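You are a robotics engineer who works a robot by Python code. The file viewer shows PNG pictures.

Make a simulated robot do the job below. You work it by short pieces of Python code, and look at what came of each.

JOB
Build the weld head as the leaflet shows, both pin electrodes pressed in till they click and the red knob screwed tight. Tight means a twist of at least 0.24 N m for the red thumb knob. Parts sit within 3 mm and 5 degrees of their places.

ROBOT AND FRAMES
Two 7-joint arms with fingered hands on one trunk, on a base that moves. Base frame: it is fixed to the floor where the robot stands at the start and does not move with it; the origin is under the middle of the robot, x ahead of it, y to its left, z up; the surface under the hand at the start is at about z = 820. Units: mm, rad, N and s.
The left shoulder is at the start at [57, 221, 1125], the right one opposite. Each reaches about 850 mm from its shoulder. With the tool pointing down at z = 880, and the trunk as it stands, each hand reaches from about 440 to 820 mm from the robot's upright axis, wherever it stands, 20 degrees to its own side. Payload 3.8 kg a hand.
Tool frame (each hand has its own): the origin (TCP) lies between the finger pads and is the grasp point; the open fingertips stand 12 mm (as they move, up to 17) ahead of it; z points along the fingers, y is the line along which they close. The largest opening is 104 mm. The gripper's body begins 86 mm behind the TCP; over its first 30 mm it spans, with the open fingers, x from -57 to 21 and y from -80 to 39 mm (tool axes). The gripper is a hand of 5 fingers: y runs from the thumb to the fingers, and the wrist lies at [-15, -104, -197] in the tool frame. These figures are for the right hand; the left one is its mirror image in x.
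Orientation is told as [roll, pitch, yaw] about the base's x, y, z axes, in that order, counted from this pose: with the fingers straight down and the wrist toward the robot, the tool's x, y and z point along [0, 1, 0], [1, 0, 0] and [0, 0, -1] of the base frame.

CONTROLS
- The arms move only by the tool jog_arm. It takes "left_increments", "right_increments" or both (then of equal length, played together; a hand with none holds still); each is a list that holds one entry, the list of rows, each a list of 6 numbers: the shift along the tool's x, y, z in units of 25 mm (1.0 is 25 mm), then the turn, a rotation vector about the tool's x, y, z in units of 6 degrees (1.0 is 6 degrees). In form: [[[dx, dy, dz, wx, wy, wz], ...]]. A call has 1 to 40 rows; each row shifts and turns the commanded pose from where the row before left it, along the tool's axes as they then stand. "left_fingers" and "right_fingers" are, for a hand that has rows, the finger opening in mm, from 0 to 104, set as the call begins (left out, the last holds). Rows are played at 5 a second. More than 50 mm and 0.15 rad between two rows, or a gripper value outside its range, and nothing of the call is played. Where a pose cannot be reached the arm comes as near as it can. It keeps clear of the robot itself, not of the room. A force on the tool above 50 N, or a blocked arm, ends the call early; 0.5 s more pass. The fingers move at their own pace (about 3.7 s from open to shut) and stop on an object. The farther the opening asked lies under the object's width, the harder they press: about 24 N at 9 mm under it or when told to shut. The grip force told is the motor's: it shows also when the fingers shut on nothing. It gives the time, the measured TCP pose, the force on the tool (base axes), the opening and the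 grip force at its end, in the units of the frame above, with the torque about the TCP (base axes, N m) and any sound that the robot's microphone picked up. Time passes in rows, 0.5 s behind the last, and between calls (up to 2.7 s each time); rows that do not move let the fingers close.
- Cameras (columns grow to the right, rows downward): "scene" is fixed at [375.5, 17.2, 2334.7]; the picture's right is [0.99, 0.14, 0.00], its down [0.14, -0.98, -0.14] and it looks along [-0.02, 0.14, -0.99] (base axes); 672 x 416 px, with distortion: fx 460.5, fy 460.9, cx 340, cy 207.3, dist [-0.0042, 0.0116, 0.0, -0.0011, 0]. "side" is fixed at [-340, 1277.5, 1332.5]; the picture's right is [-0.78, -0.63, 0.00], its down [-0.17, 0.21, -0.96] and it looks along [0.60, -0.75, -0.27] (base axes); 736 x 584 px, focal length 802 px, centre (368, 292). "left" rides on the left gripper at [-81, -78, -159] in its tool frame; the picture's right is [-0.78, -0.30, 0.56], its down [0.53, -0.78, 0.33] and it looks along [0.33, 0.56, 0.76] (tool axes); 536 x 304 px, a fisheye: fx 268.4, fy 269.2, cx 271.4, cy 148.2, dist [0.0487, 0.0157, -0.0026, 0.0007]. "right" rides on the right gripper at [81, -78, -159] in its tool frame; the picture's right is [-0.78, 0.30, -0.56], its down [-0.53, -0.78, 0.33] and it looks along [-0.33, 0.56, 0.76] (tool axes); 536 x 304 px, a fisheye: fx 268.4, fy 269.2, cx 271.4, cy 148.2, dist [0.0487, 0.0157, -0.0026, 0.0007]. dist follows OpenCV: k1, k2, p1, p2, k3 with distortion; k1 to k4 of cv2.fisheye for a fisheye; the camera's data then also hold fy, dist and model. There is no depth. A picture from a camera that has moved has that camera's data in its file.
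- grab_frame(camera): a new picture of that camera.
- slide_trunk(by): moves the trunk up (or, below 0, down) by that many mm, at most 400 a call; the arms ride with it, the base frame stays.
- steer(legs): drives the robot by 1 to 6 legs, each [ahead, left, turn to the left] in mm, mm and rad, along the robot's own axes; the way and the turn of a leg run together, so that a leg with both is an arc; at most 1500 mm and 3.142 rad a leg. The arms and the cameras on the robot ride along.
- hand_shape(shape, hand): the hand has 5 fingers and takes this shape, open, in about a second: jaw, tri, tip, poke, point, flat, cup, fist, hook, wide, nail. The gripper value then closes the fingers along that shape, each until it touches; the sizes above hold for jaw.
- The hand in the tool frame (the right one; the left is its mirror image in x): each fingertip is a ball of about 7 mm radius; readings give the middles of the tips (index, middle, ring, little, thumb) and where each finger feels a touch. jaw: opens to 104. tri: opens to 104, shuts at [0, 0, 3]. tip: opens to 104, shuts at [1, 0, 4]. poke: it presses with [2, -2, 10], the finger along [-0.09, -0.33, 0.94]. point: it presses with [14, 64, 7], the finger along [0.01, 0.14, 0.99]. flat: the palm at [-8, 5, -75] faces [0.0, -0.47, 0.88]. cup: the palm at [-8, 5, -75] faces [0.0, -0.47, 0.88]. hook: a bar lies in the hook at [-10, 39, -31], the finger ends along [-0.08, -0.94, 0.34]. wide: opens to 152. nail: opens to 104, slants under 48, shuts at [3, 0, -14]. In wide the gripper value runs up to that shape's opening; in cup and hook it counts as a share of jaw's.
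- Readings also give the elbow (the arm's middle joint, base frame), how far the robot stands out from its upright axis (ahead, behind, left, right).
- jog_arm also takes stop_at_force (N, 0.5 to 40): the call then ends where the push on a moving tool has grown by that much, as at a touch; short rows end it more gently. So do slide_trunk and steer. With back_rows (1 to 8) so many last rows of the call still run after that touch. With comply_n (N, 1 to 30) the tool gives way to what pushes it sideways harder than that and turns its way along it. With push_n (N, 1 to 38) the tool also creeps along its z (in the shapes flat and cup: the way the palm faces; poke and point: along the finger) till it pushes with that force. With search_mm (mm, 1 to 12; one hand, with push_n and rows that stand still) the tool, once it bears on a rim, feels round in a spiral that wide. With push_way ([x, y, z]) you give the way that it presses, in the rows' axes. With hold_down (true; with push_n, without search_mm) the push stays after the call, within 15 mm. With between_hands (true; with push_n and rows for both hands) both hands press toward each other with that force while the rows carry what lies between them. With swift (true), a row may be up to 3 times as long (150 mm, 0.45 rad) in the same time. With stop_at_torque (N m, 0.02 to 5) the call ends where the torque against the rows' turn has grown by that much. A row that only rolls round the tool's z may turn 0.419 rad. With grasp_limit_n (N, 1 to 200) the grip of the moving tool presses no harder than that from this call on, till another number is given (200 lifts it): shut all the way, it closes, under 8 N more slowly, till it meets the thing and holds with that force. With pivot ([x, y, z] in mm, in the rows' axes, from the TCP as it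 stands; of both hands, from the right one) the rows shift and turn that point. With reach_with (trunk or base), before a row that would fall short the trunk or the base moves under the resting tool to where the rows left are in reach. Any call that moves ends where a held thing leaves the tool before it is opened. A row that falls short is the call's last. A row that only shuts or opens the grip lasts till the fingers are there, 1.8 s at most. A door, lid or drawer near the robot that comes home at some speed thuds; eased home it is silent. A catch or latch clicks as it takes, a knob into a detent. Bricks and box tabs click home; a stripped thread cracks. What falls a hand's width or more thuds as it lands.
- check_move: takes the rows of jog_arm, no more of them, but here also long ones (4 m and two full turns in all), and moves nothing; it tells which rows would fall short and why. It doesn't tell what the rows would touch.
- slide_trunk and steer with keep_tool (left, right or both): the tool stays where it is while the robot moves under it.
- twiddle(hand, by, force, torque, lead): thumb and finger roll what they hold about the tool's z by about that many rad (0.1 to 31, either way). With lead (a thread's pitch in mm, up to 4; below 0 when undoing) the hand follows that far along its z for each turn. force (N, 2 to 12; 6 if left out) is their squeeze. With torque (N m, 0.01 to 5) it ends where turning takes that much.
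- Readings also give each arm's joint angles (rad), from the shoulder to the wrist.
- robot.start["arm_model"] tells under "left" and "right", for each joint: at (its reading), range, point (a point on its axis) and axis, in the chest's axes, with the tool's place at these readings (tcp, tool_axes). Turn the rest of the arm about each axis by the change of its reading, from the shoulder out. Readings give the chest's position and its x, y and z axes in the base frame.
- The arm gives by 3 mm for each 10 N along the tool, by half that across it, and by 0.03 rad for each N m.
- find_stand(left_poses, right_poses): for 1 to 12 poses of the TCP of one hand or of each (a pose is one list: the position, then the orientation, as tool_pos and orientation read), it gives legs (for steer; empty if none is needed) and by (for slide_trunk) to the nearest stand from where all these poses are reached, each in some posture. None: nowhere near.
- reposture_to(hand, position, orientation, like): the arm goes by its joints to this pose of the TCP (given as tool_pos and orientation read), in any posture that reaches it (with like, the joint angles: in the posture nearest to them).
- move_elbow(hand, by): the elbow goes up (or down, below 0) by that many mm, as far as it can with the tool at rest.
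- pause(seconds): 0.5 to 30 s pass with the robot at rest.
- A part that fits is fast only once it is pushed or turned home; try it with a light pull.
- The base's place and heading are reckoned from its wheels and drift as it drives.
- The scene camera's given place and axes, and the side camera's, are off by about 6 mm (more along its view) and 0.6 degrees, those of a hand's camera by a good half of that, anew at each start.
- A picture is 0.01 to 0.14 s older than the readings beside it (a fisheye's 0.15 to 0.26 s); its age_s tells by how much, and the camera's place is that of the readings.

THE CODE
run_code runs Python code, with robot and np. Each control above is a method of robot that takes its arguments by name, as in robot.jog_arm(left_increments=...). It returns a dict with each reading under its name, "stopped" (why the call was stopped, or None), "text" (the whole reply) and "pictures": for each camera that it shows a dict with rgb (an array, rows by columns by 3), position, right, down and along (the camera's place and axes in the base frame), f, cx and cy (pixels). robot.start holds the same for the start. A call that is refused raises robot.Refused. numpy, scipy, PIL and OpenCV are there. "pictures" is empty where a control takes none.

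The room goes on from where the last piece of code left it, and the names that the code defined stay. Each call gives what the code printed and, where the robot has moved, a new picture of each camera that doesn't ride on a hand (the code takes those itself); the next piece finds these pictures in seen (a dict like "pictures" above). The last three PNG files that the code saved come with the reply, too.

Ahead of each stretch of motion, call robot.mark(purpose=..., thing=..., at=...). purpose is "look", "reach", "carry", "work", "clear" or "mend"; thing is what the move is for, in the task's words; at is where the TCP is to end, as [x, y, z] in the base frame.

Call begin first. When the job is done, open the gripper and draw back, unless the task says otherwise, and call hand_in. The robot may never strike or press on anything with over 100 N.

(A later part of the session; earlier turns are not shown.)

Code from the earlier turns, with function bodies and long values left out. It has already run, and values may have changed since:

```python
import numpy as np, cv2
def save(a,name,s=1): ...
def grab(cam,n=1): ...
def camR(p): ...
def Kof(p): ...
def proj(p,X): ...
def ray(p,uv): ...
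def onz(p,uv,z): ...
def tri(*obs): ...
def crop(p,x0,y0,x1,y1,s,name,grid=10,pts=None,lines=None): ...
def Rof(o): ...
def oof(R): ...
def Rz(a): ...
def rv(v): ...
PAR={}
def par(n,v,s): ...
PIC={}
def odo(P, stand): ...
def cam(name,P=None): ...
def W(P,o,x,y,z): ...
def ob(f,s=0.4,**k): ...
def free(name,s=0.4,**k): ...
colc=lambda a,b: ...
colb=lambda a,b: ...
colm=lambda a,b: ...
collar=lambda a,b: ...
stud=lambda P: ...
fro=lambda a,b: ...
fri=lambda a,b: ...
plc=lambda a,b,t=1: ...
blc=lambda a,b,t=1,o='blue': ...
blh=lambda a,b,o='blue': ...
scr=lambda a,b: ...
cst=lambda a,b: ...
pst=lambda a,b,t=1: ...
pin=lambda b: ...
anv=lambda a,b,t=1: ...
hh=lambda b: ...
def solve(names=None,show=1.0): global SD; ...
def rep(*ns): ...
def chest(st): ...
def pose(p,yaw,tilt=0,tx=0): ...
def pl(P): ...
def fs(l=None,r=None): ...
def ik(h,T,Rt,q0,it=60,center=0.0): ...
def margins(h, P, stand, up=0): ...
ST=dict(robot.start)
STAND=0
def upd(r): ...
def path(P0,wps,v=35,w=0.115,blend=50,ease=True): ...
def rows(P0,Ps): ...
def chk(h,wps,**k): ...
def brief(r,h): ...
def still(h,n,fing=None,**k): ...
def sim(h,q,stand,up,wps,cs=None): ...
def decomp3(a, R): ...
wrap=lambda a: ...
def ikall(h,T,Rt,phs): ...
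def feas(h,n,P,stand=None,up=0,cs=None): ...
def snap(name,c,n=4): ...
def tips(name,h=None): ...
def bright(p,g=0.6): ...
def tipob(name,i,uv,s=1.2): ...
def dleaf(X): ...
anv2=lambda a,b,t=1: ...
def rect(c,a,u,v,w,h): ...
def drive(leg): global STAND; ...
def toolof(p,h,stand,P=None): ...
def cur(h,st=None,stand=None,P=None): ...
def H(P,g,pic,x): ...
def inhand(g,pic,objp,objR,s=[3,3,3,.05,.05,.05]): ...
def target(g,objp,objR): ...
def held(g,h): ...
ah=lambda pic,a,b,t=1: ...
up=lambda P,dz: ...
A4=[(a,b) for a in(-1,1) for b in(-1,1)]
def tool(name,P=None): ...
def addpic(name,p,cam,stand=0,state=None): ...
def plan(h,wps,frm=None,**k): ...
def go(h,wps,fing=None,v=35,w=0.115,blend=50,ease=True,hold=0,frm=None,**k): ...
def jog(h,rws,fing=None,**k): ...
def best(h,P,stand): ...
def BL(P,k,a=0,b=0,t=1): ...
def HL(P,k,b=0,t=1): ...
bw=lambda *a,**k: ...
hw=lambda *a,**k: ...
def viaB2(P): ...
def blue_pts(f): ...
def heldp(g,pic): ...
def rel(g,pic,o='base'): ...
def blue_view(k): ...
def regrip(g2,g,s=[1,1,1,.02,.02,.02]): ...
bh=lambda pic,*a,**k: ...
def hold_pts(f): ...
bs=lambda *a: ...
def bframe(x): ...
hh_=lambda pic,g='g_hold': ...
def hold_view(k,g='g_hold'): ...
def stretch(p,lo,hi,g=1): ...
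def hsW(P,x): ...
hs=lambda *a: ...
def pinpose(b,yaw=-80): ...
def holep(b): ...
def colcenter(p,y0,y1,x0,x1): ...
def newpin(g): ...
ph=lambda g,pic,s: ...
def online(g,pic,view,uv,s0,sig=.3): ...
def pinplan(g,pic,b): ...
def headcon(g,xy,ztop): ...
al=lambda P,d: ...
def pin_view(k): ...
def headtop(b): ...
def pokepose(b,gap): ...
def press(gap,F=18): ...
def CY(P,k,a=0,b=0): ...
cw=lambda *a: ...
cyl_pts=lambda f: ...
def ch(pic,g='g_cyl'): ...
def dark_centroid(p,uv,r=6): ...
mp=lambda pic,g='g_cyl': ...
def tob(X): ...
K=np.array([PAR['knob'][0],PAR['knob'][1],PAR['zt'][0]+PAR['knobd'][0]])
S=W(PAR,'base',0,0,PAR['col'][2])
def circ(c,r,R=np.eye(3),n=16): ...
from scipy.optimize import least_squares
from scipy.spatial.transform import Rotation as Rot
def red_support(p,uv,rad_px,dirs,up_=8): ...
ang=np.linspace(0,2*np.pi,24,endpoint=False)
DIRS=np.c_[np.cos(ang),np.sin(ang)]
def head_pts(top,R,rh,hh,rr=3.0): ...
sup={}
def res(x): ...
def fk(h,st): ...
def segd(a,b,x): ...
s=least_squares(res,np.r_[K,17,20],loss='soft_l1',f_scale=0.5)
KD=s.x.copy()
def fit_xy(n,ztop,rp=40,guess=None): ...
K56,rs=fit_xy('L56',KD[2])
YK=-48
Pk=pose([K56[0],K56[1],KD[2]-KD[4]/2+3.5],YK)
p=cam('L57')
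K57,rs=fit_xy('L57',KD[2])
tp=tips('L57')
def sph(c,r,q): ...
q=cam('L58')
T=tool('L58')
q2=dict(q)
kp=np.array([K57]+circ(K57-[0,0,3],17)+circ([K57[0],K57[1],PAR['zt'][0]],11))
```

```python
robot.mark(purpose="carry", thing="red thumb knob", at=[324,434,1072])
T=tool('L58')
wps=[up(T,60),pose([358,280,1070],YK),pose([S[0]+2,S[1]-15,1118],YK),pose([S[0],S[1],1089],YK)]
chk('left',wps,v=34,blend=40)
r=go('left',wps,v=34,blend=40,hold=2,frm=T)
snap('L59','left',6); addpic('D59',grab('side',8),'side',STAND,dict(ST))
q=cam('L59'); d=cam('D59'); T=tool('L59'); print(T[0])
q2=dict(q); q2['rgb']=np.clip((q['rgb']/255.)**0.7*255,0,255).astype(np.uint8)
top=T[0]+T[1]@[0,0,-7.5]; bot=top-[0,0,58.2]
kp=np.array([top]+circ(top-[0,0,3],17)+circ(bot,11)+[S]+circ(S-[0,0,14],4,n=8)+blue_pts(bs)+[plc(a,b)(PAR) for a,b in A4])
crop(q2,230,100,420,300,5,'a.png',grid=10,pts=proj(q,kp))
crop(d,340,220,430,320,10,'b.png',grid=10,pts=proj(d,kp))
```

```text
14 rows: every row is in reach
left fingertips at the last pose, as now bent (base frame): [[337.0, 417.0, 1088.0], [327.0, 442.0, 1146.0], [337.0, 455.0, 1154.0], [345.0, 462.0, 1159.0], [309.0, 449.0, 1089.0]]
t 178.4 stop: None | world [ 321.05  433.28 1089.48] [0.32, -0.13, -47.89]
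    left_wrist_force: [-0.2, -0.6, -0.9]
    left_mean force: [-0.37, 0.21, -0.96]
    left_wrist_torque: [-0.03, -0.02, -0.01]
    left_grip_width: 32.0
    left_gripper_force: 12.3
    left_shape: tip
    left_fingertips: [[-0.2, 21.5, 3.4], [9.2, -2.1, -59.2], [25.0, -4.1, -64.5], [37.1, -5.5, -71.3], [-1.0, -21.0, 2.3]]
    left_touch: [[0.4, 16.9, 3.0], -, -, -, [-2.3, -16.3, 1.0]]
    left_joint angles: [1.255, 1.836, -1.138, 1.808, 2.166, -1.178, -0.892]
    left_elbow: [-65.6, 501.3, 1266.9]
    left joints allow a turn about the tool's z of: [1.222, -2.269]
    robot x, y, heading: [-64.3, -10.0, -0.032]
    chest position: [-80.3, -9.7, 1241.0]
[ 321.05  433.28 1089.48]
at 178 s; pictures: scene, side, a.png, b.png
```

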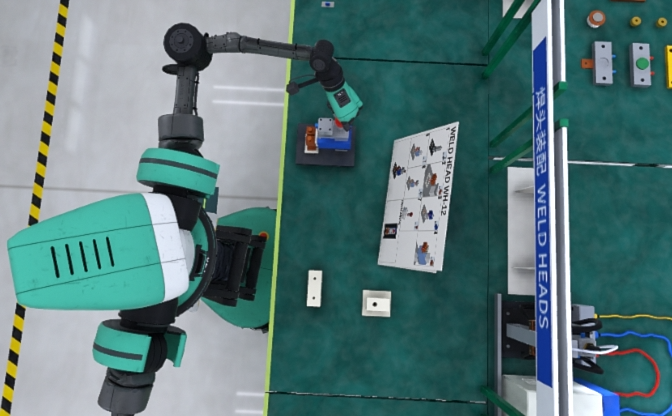

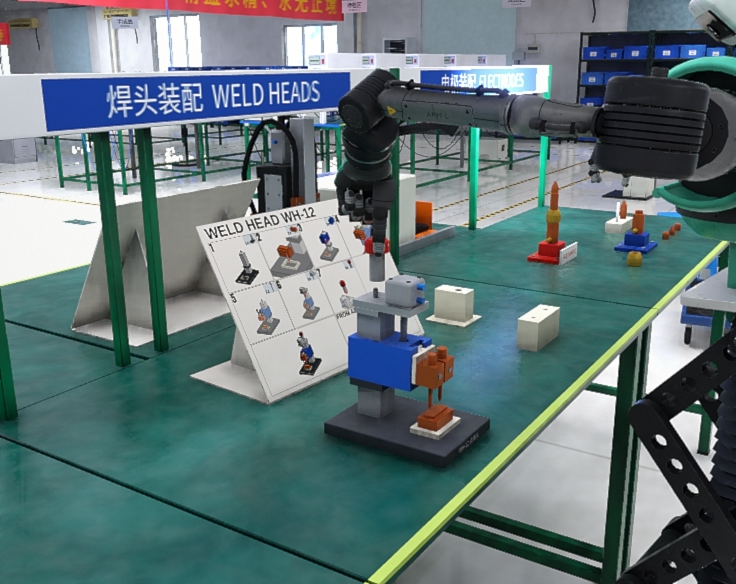

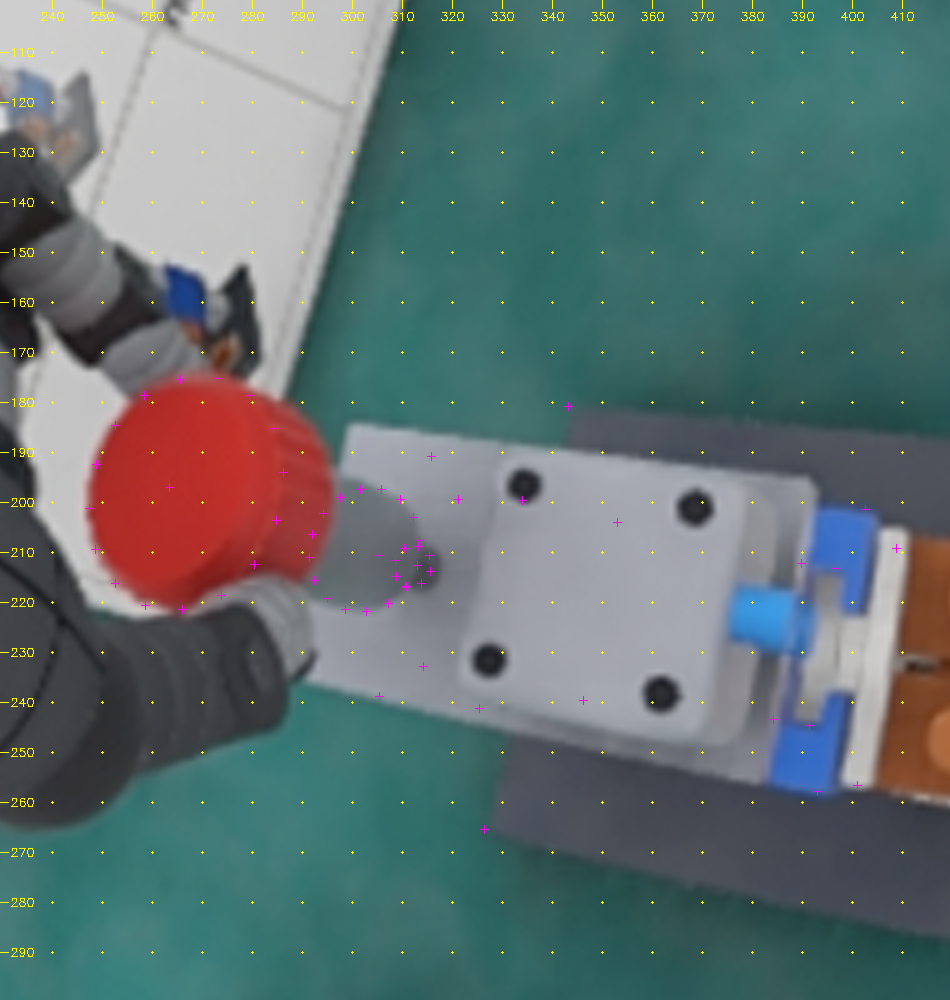

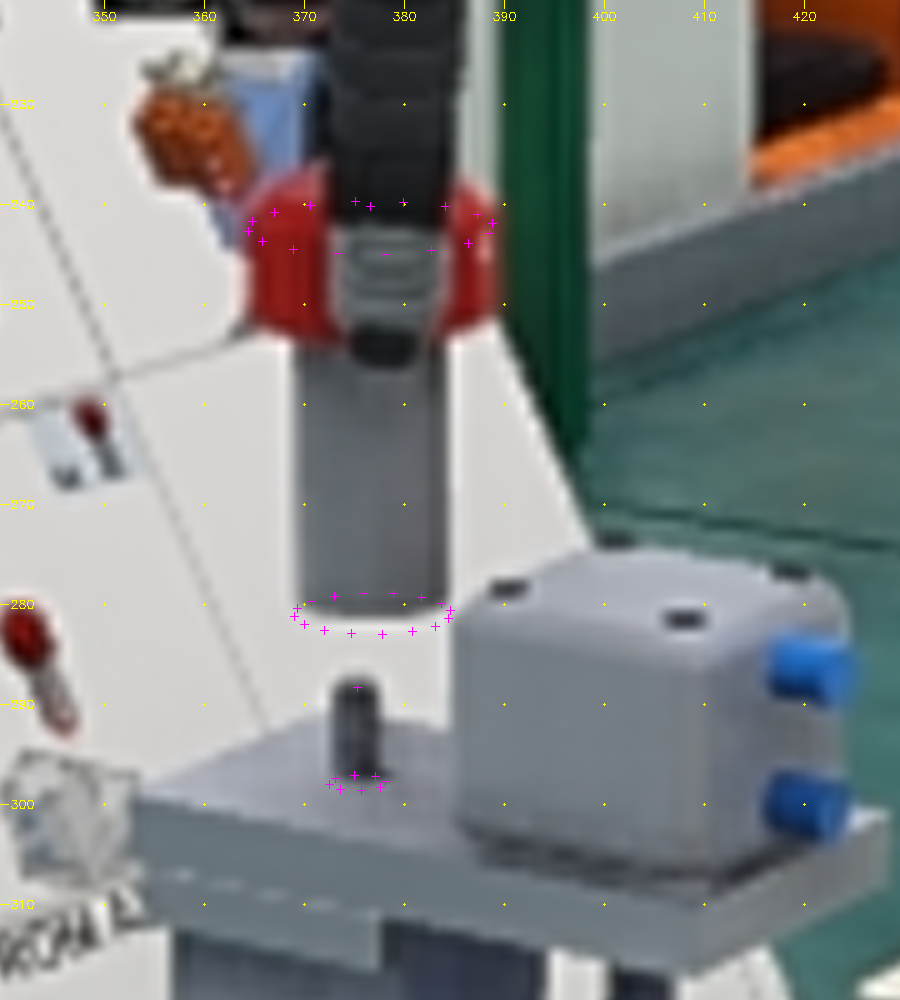

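```python
kp=np.array(blue_pts(bs)+[plc(a,b)(PAR) for a,b in A4]+hold_pts(hs))
crop(q2,370,175,490,300,8,'a.png',grid=10,pts=proj(q,kp))
crop(q2,270,170,380,280,9,'b.png',grid=10)
for a,b in A4: print(a,b,proj(q,plc(a,b)(PAR)),proj(q,bs('c',a,b,1)(PAR)))
```

```text
-1 -1 [[469.21 191.23]] [[402.56 201.33]]
-1 1 [[455.67 293.23]] [[393.09 257.88]]
1 -1 [[343.24 180.81]] [[315.75 190.82]]
1 1 [[326.47 265.34]] [[305.43 238.89]]
at 178 s; pictures: a.png, b.png
```

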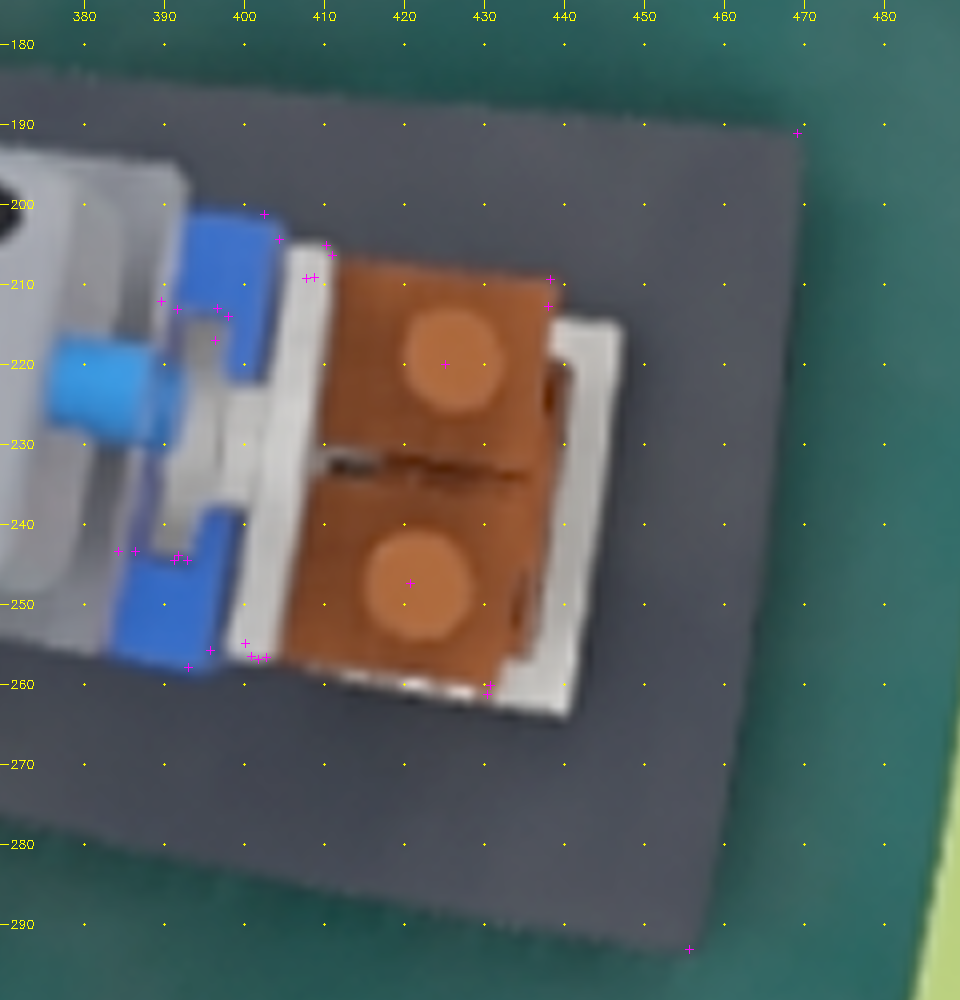

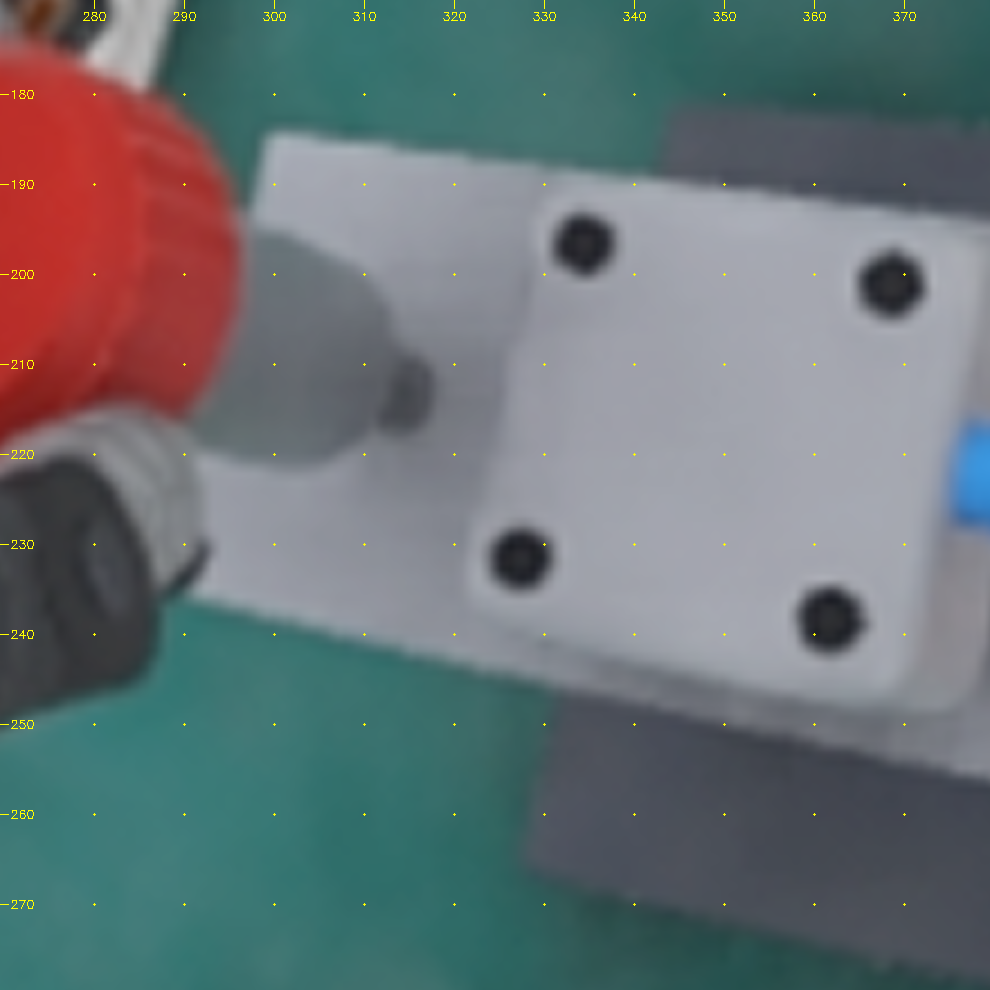

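```python
par('n_L59',np.zeros(6),[2,2,2,0.003,0.003,0.003])
par('cseat',np.zeros(6),[1,1,1,0.02,0.03,0.03])
def cs(*a):
    def f(P):
        x=np.array(CY(P,*a),float)-[P['cyld'][2],0,P['cyle'][0]]
        x=Rot.from_rotvec(P['cseat'][3:]).apply(x)+P['cseat'][:3]
        return W(P,'base',x[0],x[1],x[2]+P['col'][1])
    return f
for (a,b),uv in zip(A4,[(368.6,201.2),(361.8,238.4),(334.4,196.7),(327.4,231.6)]):
    uv=dark_centroid(q,uv); ob(cs('s',a,b),0.25,L59=uv)
for (a,b),uv in zip(A4,[(418.6,276.8),(408.0,281.5),(401.2,273.7),(390.3,278.4)]): ob(cs('s',a,b),0.25,D59=uv)
ob(cs('pt',1,-1),0.4,L59=(299.2,184.0))
ob(plc(-1,-1),0.5,L59=(470.1,191.3)); ob(plc(-1,1),0.5,L59=(456.7,293.8)); ob(plc(1,-1),0.5,L59=(344.5,180.7)); ob(plc(1,1),0.5,L59=(327.4,266.2))
ob(bs('c',-1,-1,1),0.5,L59=(404.0,201.4)); ob(bs('c',-1,1,1),0.5,L59=(394.7,258.8)); ob(bs('sl',0,-1),0.5,L59=(398.2,213.3)); ob(bs('sl',0,1),0.5,L59=(392.9,245.3))
ob(lambda P: W(P,'base',0,0,P['col'][1]+10),0.6,L59=(313.3,213.0))
solve(['n_L59','cseat'],show=1.6)
print(np.round(PAR['n_L59'],3).tolist(),PAR['cseat'][:3],np.degrees(PAR['cseat'][3:]))
S=W(PAR,'base',0,0,PAR['col'][2])
LK=KD[2]-PAR['zt'][0]
def fit_knob(n,dn,side_uv,head_u,sl):
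    q=cam(n); d=cam(dn); T=tool(n); g=T[0]+T[1]@[0,0,-7.5]
    sp=red_support(q,proj(q,g-[0,0,8])[0],42,DIRS)[0]
    use=np.array([not(60<a<115) and not (20<a<=60) for a in np.degrees(ang)])
    def f(x):
        R=Rot.from_rotvec([x[3],x[4],0]).as_matrix(); top=x[:3]; bot=top-R[:,2]*LK
        o=[((proj(q,head_pts(top,R,KD[3],KD[4]))@DIRS.T).max(0)-sp)[use]/0.5]
        pb=proj(q,np.array(circ(bot,11,R,64)))
        o.append(np.array([pb[:,0].max()-sl[0],pb[:,1].max()-sl[1]])/0.3)
        db=proj(d,np.array(circ(bot,11,R,64)))
        o.append(np.array([db[:,0].mean()-side_uv[0],db[:,1].max()-side_uv[1],proj(d,top-R[:,2]*12)[0][0]-head_u])/0.2)
        o.append(x[3:]/0.03)
        return np.concatenate(o)
    s=least_squares(f,np.r_[g,0,0]); x=s.x; R=Rot.from_rotvec([x[3],x[4],0]).as_matrix()
    print('res',np.round(s.fun,1))
    return x[:3],x[:3]-R[:,2]*LK,R
top,bot,RK=fit_knob('L59','D59',(376.95,281.3),376.7,(313.2,221.7))
T=tool('L59')
print('bot-S',bot-S,'top-S',top-S,'top in tool',T[1].T@(top-T[0]),'bot in tool',T[1].T@(bot-T[0]))
print(proj(cam('D59'),S))
```

```text
chi2 519.7 n 1332
  res D0 [444.8 468. ] [-0.21  1.61]
[-1.06, -0.167, 1.153, 0.0, -0.0, 0.0] [-0.46 -0.07  0.97] [-0.2  -1.33 -0.24]
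res [ 0.8 -1.  -4.6 -3.1 -1.8 -0.   1.3  2.6  3.6  3.5  3.9 -2.4 -6.3 -7.3 -5.3  3.5  2.6  1.5  1.9 -0.2 -1.2 -0.1  1.8  1.3  0.3]
bot-S [-2.28 -0.61 12.94] top-S [-1.74 -2.86 71.1 ] top in tool [-2.14  1.45 -9.46] bot in tool [-1.37 -0.73 48.69]
[[375.22 288.24]]
at 178 s; pictures: none, as the robot has not moved
```

```python
T8=tool('L58'); sp58=red_support(cam('L58'),proj(cam('L58'),T8[0])[0],42,DIRS)[0]
def fit_knob(n,dn,side_uv,head_u,sl,sp=sp58):
    q=cam(n); d=cam(dn); T=tool(n); g=T[0]+T[1]@[0,0,-7.5]
    use=np.array([not(20<a<100) for a in np.degrees(ang)])
    def f(x):
        R=Rot.from_rotvec([x[3],x[4],0]).as_matrix(); top=x[:3]; bot=top-R[:,2]*LK
        o=[((proj(q,head_pts(top,R,KD[3],KD[4]))@DIRS.T).max(0)-sp)[use]/0.7]
        pb=proj(q,np.array(circ(bot,11,R,64)))
        o.append(np.array([pb[:,0].max()-sl[0],pb[:,1].max()-sl[1]])/0.3)
        db=proj(d,np.array(circ(bot,11,R,64)))
        o.append(np.array([db[:,0].mean()-side_uv[0],db[:,1].max()-side_uv[1],proj(d,top-R[:,2]*12)[0][0]-head_u])/0.2)
        o.append(x[3:]/0.03)
        return np.concatenate(o)
    s=least_squares(f,np.r_[g,0,0]); x=s.x; R=Rot.from_rotvec([x[3],x[4],0]).as_matrix()
    print('res',np.round(s.fun,1))
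    return x[:3],x[:3]-R[:,2]*LK,R
top,bot,RK=fit_knob('L59','D59',(376.95,281.3),376.7,(313.2,221.8))
print('bot-S',bot-S,'top-S',top-S,'top in tool',T[1].T@(top-T[0]),'bot in tool',T[1].T@(bot-T[0]))
print('tcp-S',T[0]-S)
```

```text
res [ 0.5  0.2 -0.3  0.   0.4  1.1  0.6  0.8  0.9  0.9 -0.1 -0.4 -0.5 -0.1  0.1  0.4  0.7  0.3  0.3  1.5 -0.4 -1.3  0.2  0.4  0.2 -0.2]
bot-S [-2.28 -0.59 13.25] top-S [-2.61 -0.99 71.45] top in tool [-1.53 -0.51 -9.82] bot in tool [-1.35 -0.74 48.38]
tcp-S [-1.07 -0.33 61.64]
at 178 s; pictures: none, as the robot has not moved
```

```python
P1=(T[0]+np.array([2.3,0.6,-9.5]),T[1])
r=go('left',[P1],v=4,ease=False,hold=2,frm=T)
snap('L60','left',6); addpic('D60',grab('side',8),'side',STAND,dict(ST))
par('n_L60',np.zeros(6),[2,2,2,0.002,0.002,0.002])
q=cam('L60'); d=cam('D60')
for a,b in A4:
    uv=dark_centroid(q,proj(q,cs('s',a,b)(PAR))[0],7); ob(cs('s',a,b),0.2,L60=uv); print(np.round(uv,1),proj(q,cs('s',a,b)(PAR))[0])
solve(['n_L60'],show=1.7); q=cam('L60'); T0=T; T=tool('L60')
print(np.round(PAR['n_L60'],3).tolist(),'tcp-S',T[0]-S)
bot_t=T0[1].T@(bot-T0[0]); top_t=T0[1].T@(top-T0[0])
b=T[0]+T[1]@bot_t; print('bot-S',b-S)
q2=dict(q); q2['rgb']=np.clip((q['rgb']/255.)**0.7*255,0,255).astype(np.uint8)
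kp=np.array(circ(b,11)+circ(S-[0,0,14],4,n=8)+blue_pts(bs)+[plc(a,b_)(PAR) for a,b_ in A4])
crop(q2,235,160,420,290,6,'a.png',grid=10,pts=proj(q,kp))
crop(d,345,230,410,310,12,'b.png',grid=5)
```

```text
t 179.5 stop: None | world [ 324.51  432.23 1079.02] [0.39, -0.08, -47.77]
    left_wrist_force: [0.6, 0.1, -1.1]
    left_mean force: [-0.05, 0.23, -1.2]
    left_wrist_torque: [-0.01, 0.0, 0.0]
    left_grip_width: 31.9
    left_gripper_force: 11.6
    left_shape: tip
    left_fingertips: [[-0.2, 21.5, 3.4], [9.2, -2.1, -59.2], [25.0, -4.1, -64.5], [37.1, -5.5, -71.3], [-1.0, -21.0, 2.3]]
    left_touch: [[-0.2, 17.1, 3.3], -, -, -, [-1.3, -16.6, 2.2]]
    left_joint angles: [1.243, 1.826, -1.155, 1.803, 2.161, -1.152, -0.904]
    left_elbow: [-64.7, 498.9, 1268.8]
    left joints allow a turn about the tool's z of: [1.222, -2.269]
    robot x, y, heading: [-64.3, -10.0, -0.032]
    chest position: [-80.2, -9.7, 1241.0]
[368.9 199.9] [367.   200.73]
[361.8 239.3] [359.78 240.03]
[333.  195.2] [331.21 195.91]
[325.5 232. ] [323.75 232.66]
chi2 517.9 n 1340
[-1.135, 0.649, 0.653, -0.0, -0.0, -0.0] tcp-S [ 2.   -0.41 51.31]
bot-S [ 0.8  -0.59  2.91]
at 180 s; pictures: scene, side, a.png, b.png
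```

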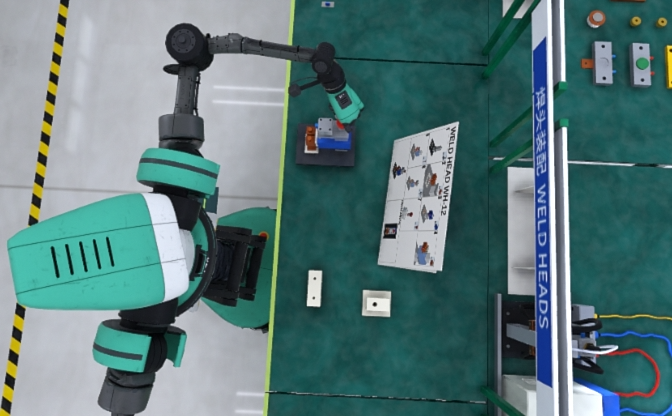

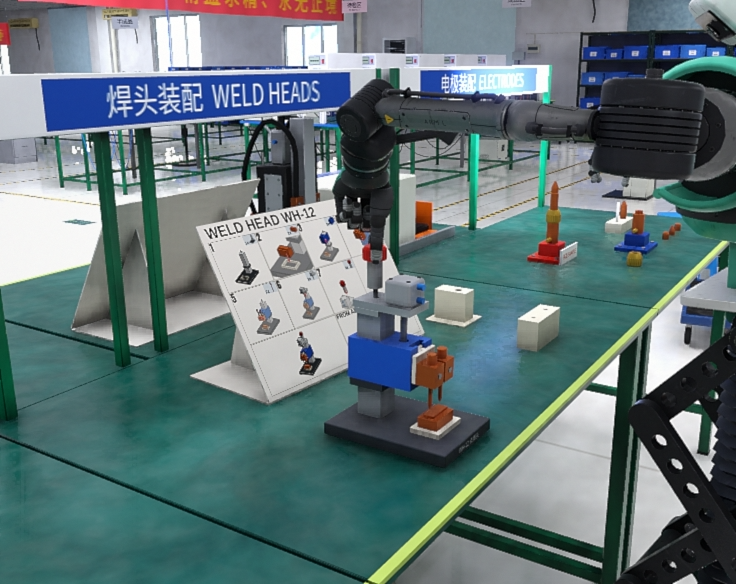

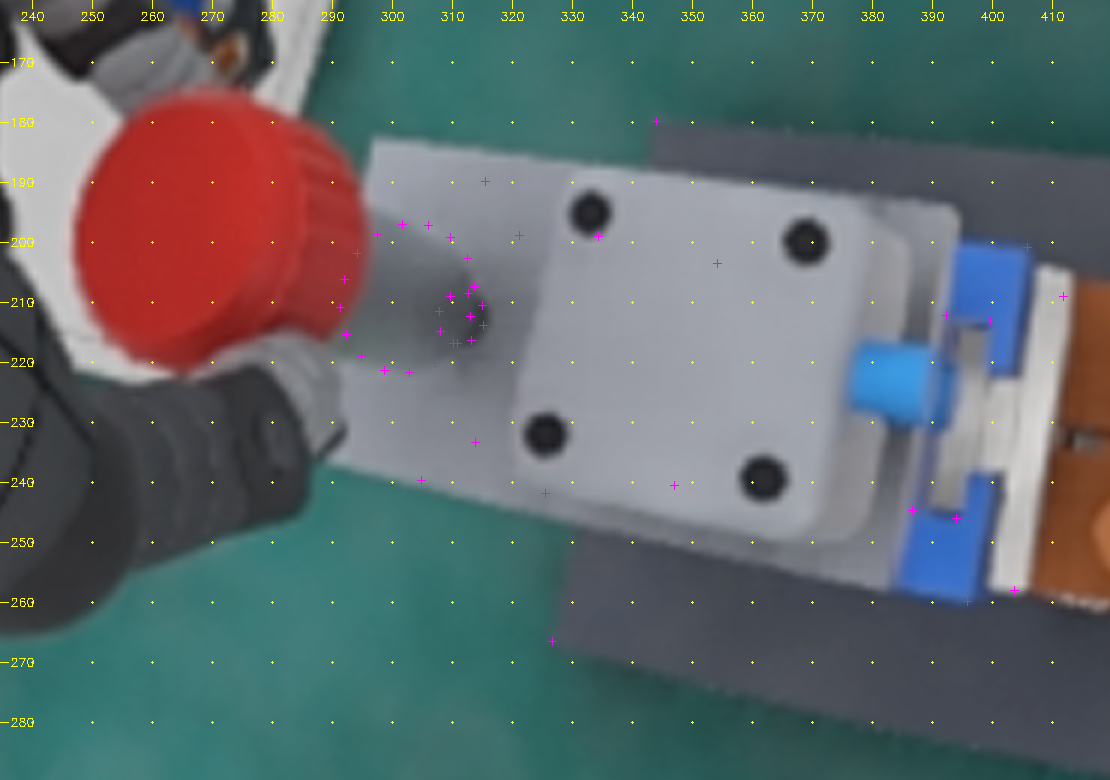

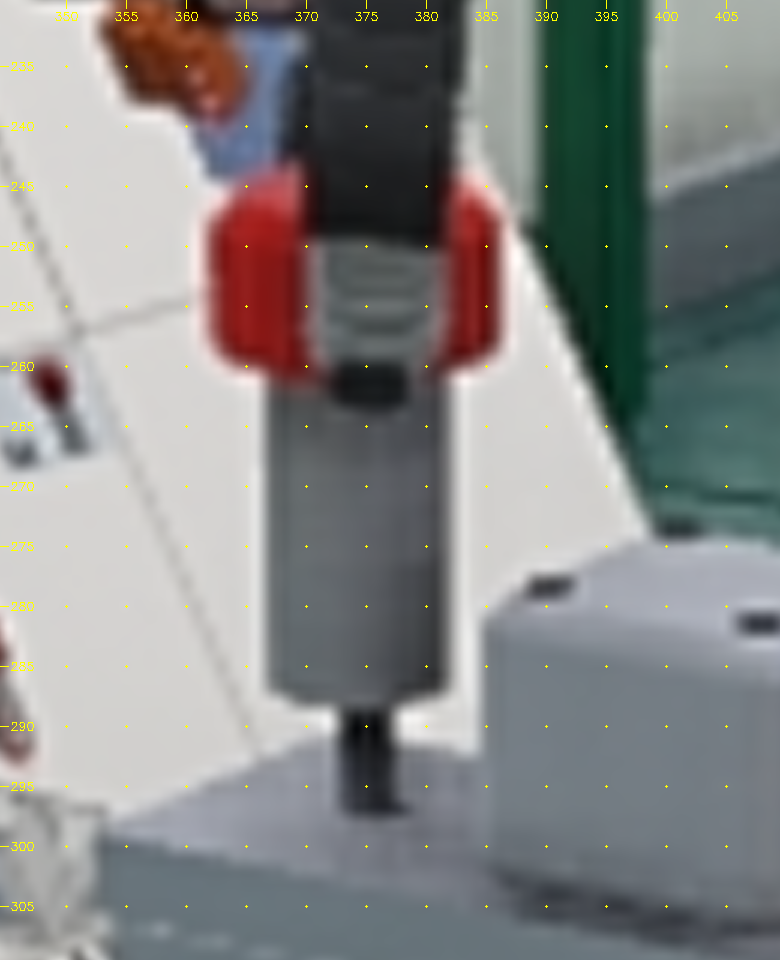

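```python
dv=T[1].T@np.array([-1.2,-0.1,0])
r=jog('left',[[dv[0],dv[1],0.5]]+[[0,0,1.5]]*12,stop_at_force=3)
def look(i):
    global q,d,T
    n,dn='L%d'%i,'D%d'%i
    snap(n,'left',6); addpic(dn,grab('side',8),'side',STAND,dict(ST))
    q=cam(n); d=cam(dn); T=tool(n); print('tcp-S',T[0]-S)
    q2=dict(q); q2['rgb']=np.clip((q['rgb']/255.)**0.7*255,0,255).astype(np.uint8)
    crop(q2,225,140,420,290,5,'a.png',grid=10)
    crop(d,345,235,435,325,10,'b.png',grid=5)
look(61)
```

```text
t 182.2 stop: stopped in row 11 (left hand): the force on the tool changed by as much as was asked; the commanded pose now lies on the row's line, as far along as the tool got | world [ 321.69  434.   1069.63] [0.4, -0.0, -47.73]
    left_wrist_force: [-2.8, 0.1, 0.3]
    left_wrist_torque: [-0.02, 0.0, 0.03]
    left_grip_width: 31.1
    left_gripper_force: 11.8
    left_shape: tip
    left_fingertips: [[0.0, 19.5, 3.0], [9.2, -2.1, -59.2], [25.0, -4.1, -64.5], [37.1, -5.5, -71.3], [1.2, -21.6, 2.3]]
    left_touch: [[0.2, 16.2, 3.1], -, -, -, [-0.2, -16.3, 2.2]]
    left_joint angles: [1.234, 1.831, -1.178, 1.808, 2.168, -1.124, -0.923]
    left_elbow: [-65.5, 499.5, 1266.3]
    left joints allow a turn about the tool's z of: [1.396, -2.269]
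    robot x, y, heading: [-64.4, -10.0, -0.032]
    chest position: [-79.8, -10.3, 1241.9]
    stopped in row 11 (left hand): the force on the tool changed by as much as was asked; the commanded pose now lies on the row's line, as far along as the tool got
tcp-S [-2.05  0.49 41.97]
at 182 s; pictures: scene, side, a.png, b.png
```

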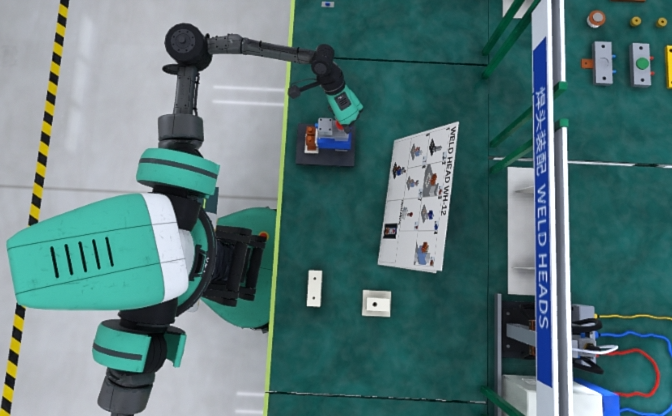

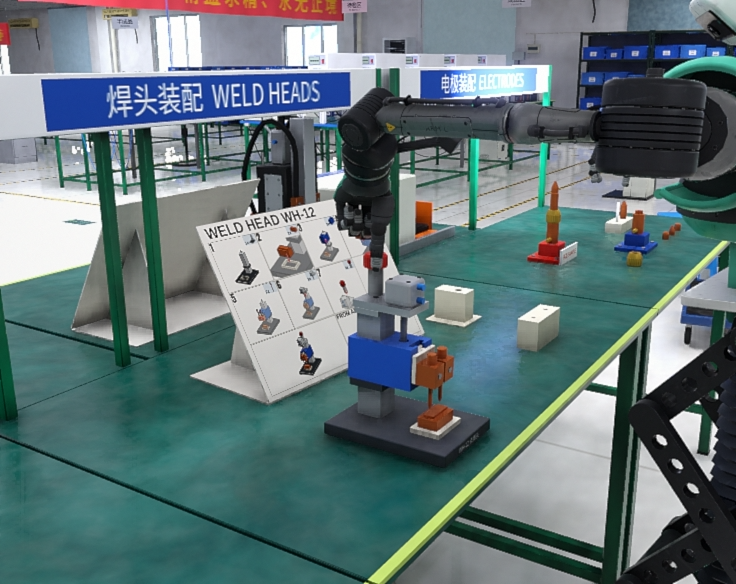

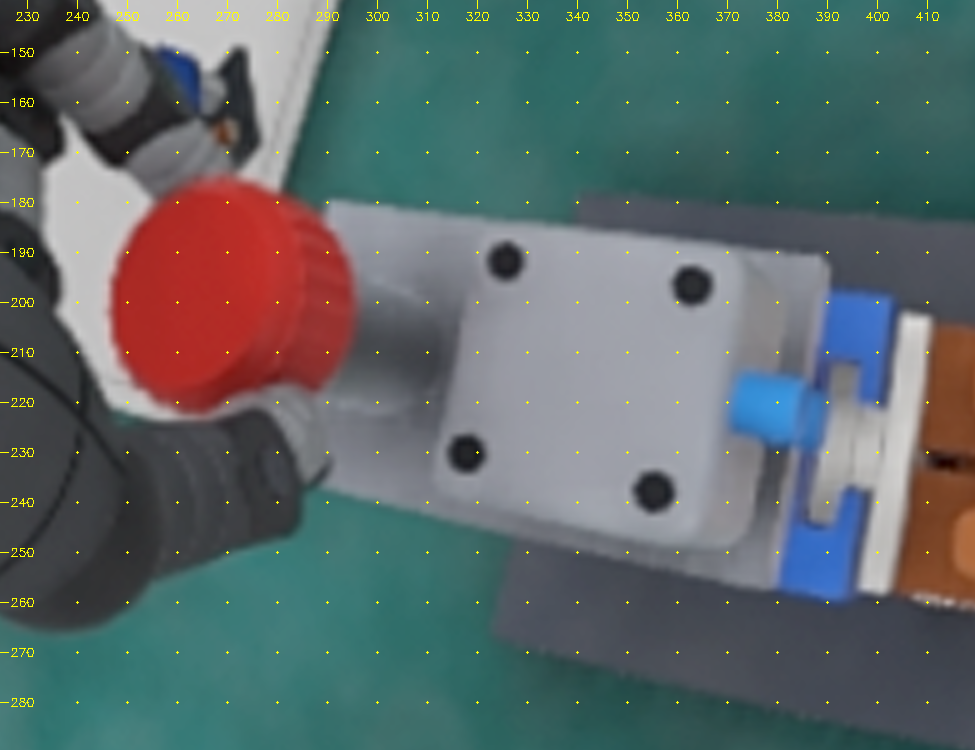

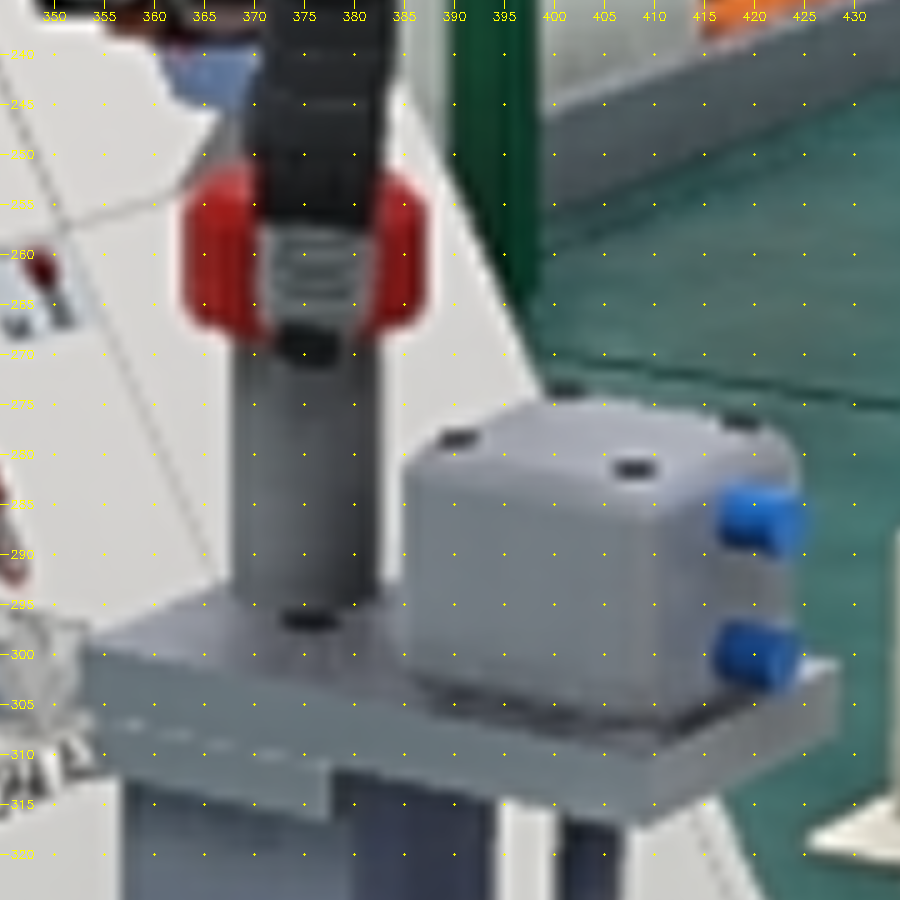

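```python
robot.mark(purpose="work", thing="red thumb knob", at=[324,434,1063])
r=robot.twiddle(hand='left',by=6.3,force=8,torque=0.32,lead=1.5); upd(r); brief(r,'left')
print([l for l in r['text'].split('\n') if not l.startswith(('right','left_','chest','robot x','stands'))])
look(62)
```

```text
t 204.6 stop: None | world [ 323.8   432.8  1068.99] [0.44, -0.07, -47.84]
    left_wrist_force: [0.8, -0.2, -0.1]
    left_wrist_torque: [0.03, 0.03, 0.01]
    left_grip_width: 39.5
    left_gripper_force: 0.1
    left_shape: tip
    left_fingertips: [[-0.1, 25.2, 3.4], [8.8, -2.7, -50.7], [25.3, -5.1, -58.9], [37.1, -7.0, -65.1], [0.3, -26.9, 1.6]]
    left_joint angles: [1.232, 1.829, -1.18, 1.806, 2.166, -1.122, -0.925]
    left_elbow: [-61.8, 498.7, 1266.2]
    robot x, y, heading: [-64.3, -10.0, -0.032]
    chest position: [-80.5, -11.0, 1240.6]
    fingers rolled: 6.301
    strokes: 11
['time_s: 204.6', 'trunk travel left (down, up): [-313.0, 144.0]', 'fingers rolled: 6.301', 'strokes: 11']
tcp-S [ 0.07 -0.7  41.33]
at 205 s; pictures: scene, side, a.png, b.png
```

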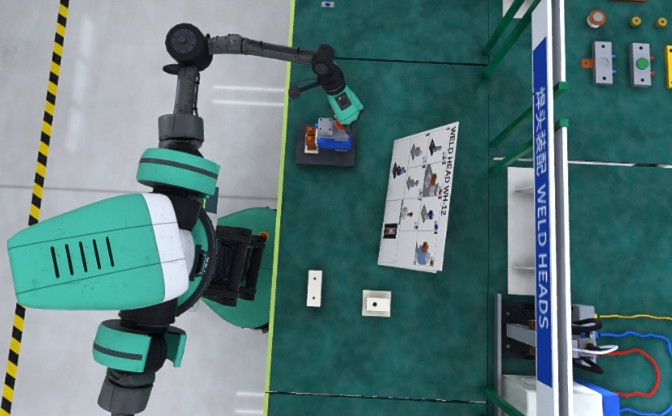

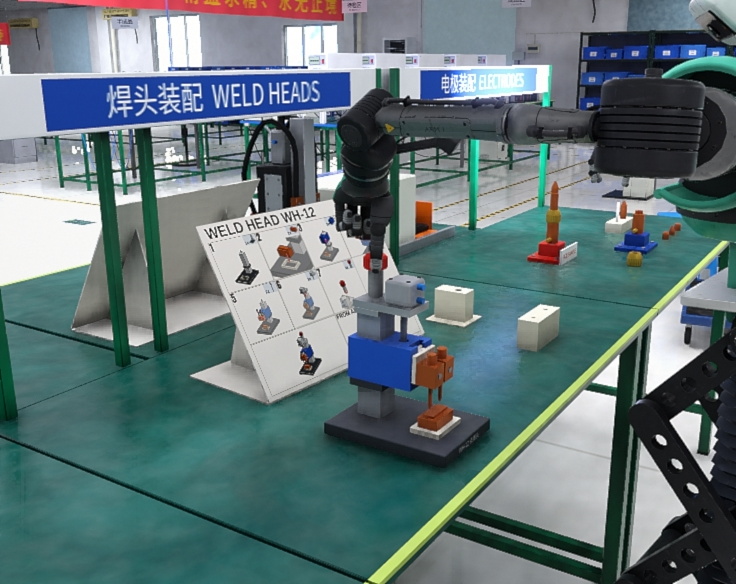

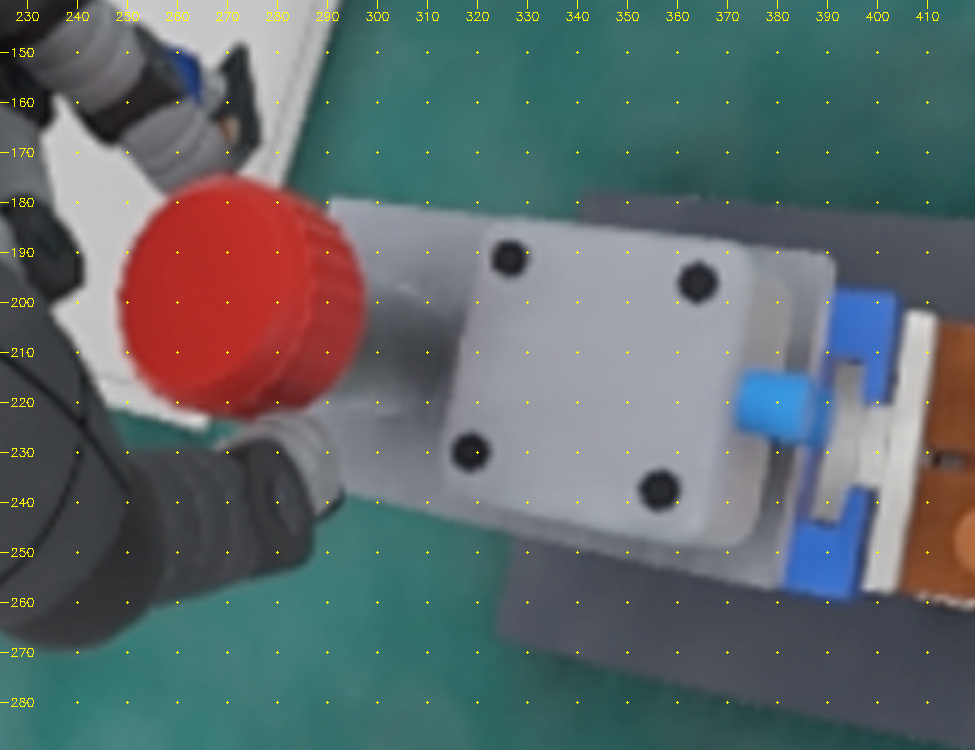

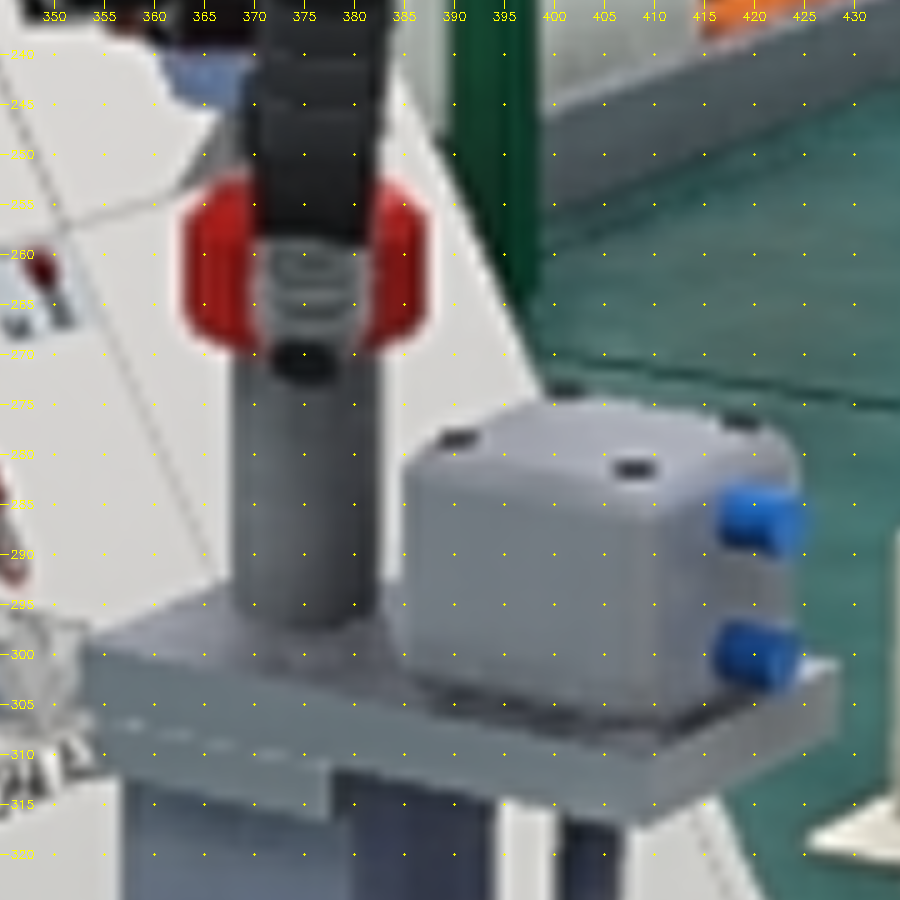

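```python
def head_v(dn):
    im=PIC[dn]['rgb'] if isinstance(PIC[dn],dict) and 'rgb' in PIC[dn] else cam(dn)['rgb']
    im=im.astype(float); o=[]
    for c0,c1 in ((365,369),(383,386)):
        sub=im[246:282,c0:c1]; red=np.clip(sub[...,0]-0.5*(sub[...,1]+sub[...,2]),0,None).mean(1)
        w=np.clip(red/np.percentile(red,80),0,1); w[w<0.15]=0
        o.append((w*np.arange(246,282)).sum()/w.sum())
    return np.round(o,2)
print(head_v('D61'),head_v('D62'))
r=robot.twiddle(hand='left',by=16,force=8,torque=0.32,lead=2.0); upd(r); brief(r,'left')
print([l for l in r['text'].split('\n') if not l.startswith(('right','left_','chest','robot x','stands'))])
look(63); print(head_v('D63'))
```

```text
[259.46 259.65] [260.81 260.5 ]
t 263.2 stop: None | world [ 330.47  434.41 1066.66] [0.48, 0.2, -94.27]
    left_wrist_force: [0.2, 0.2, 0.6]
    left_mean force: [1.39, -0.78, -0.3]
    left_wrist_torque: [-0.04, -0.01, 0.04]
    left_grip_width: 41.7
    left_gripper_force: 0.1
    left_shape: tip
    left_fingertips: [[0.5, 28.1, 4.0], [9.1, -3.4, -47.3], [25.0, -7.6, -57.3], [35.9, -8.2, -62.4], [-0.3, -29.7, 3.1]]
    left_joint angles: [1.147, 1.491, -0.979, 1.442, 2.168, -1.71, -1.593]
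    left_elbow: [26.1, 495.0, 1231.7]
    robot x, y, heading: [-64.3, -10.0, -0.032]
    chest position: [-80.4, -10.9, 1240.4]
    fingers rolled: 16.005
    strokes: 25
['time_s: 263.2', 'trunk travel left (down, up): [-313.0, 144.0]', 'fingers rolled: 16.005', 'strokes: 25']
tcp-S [ 6.73  0.91 39.  ]
[262.96 262.81]
at 263 s; pictures: scene, side, a.png, b.png
```

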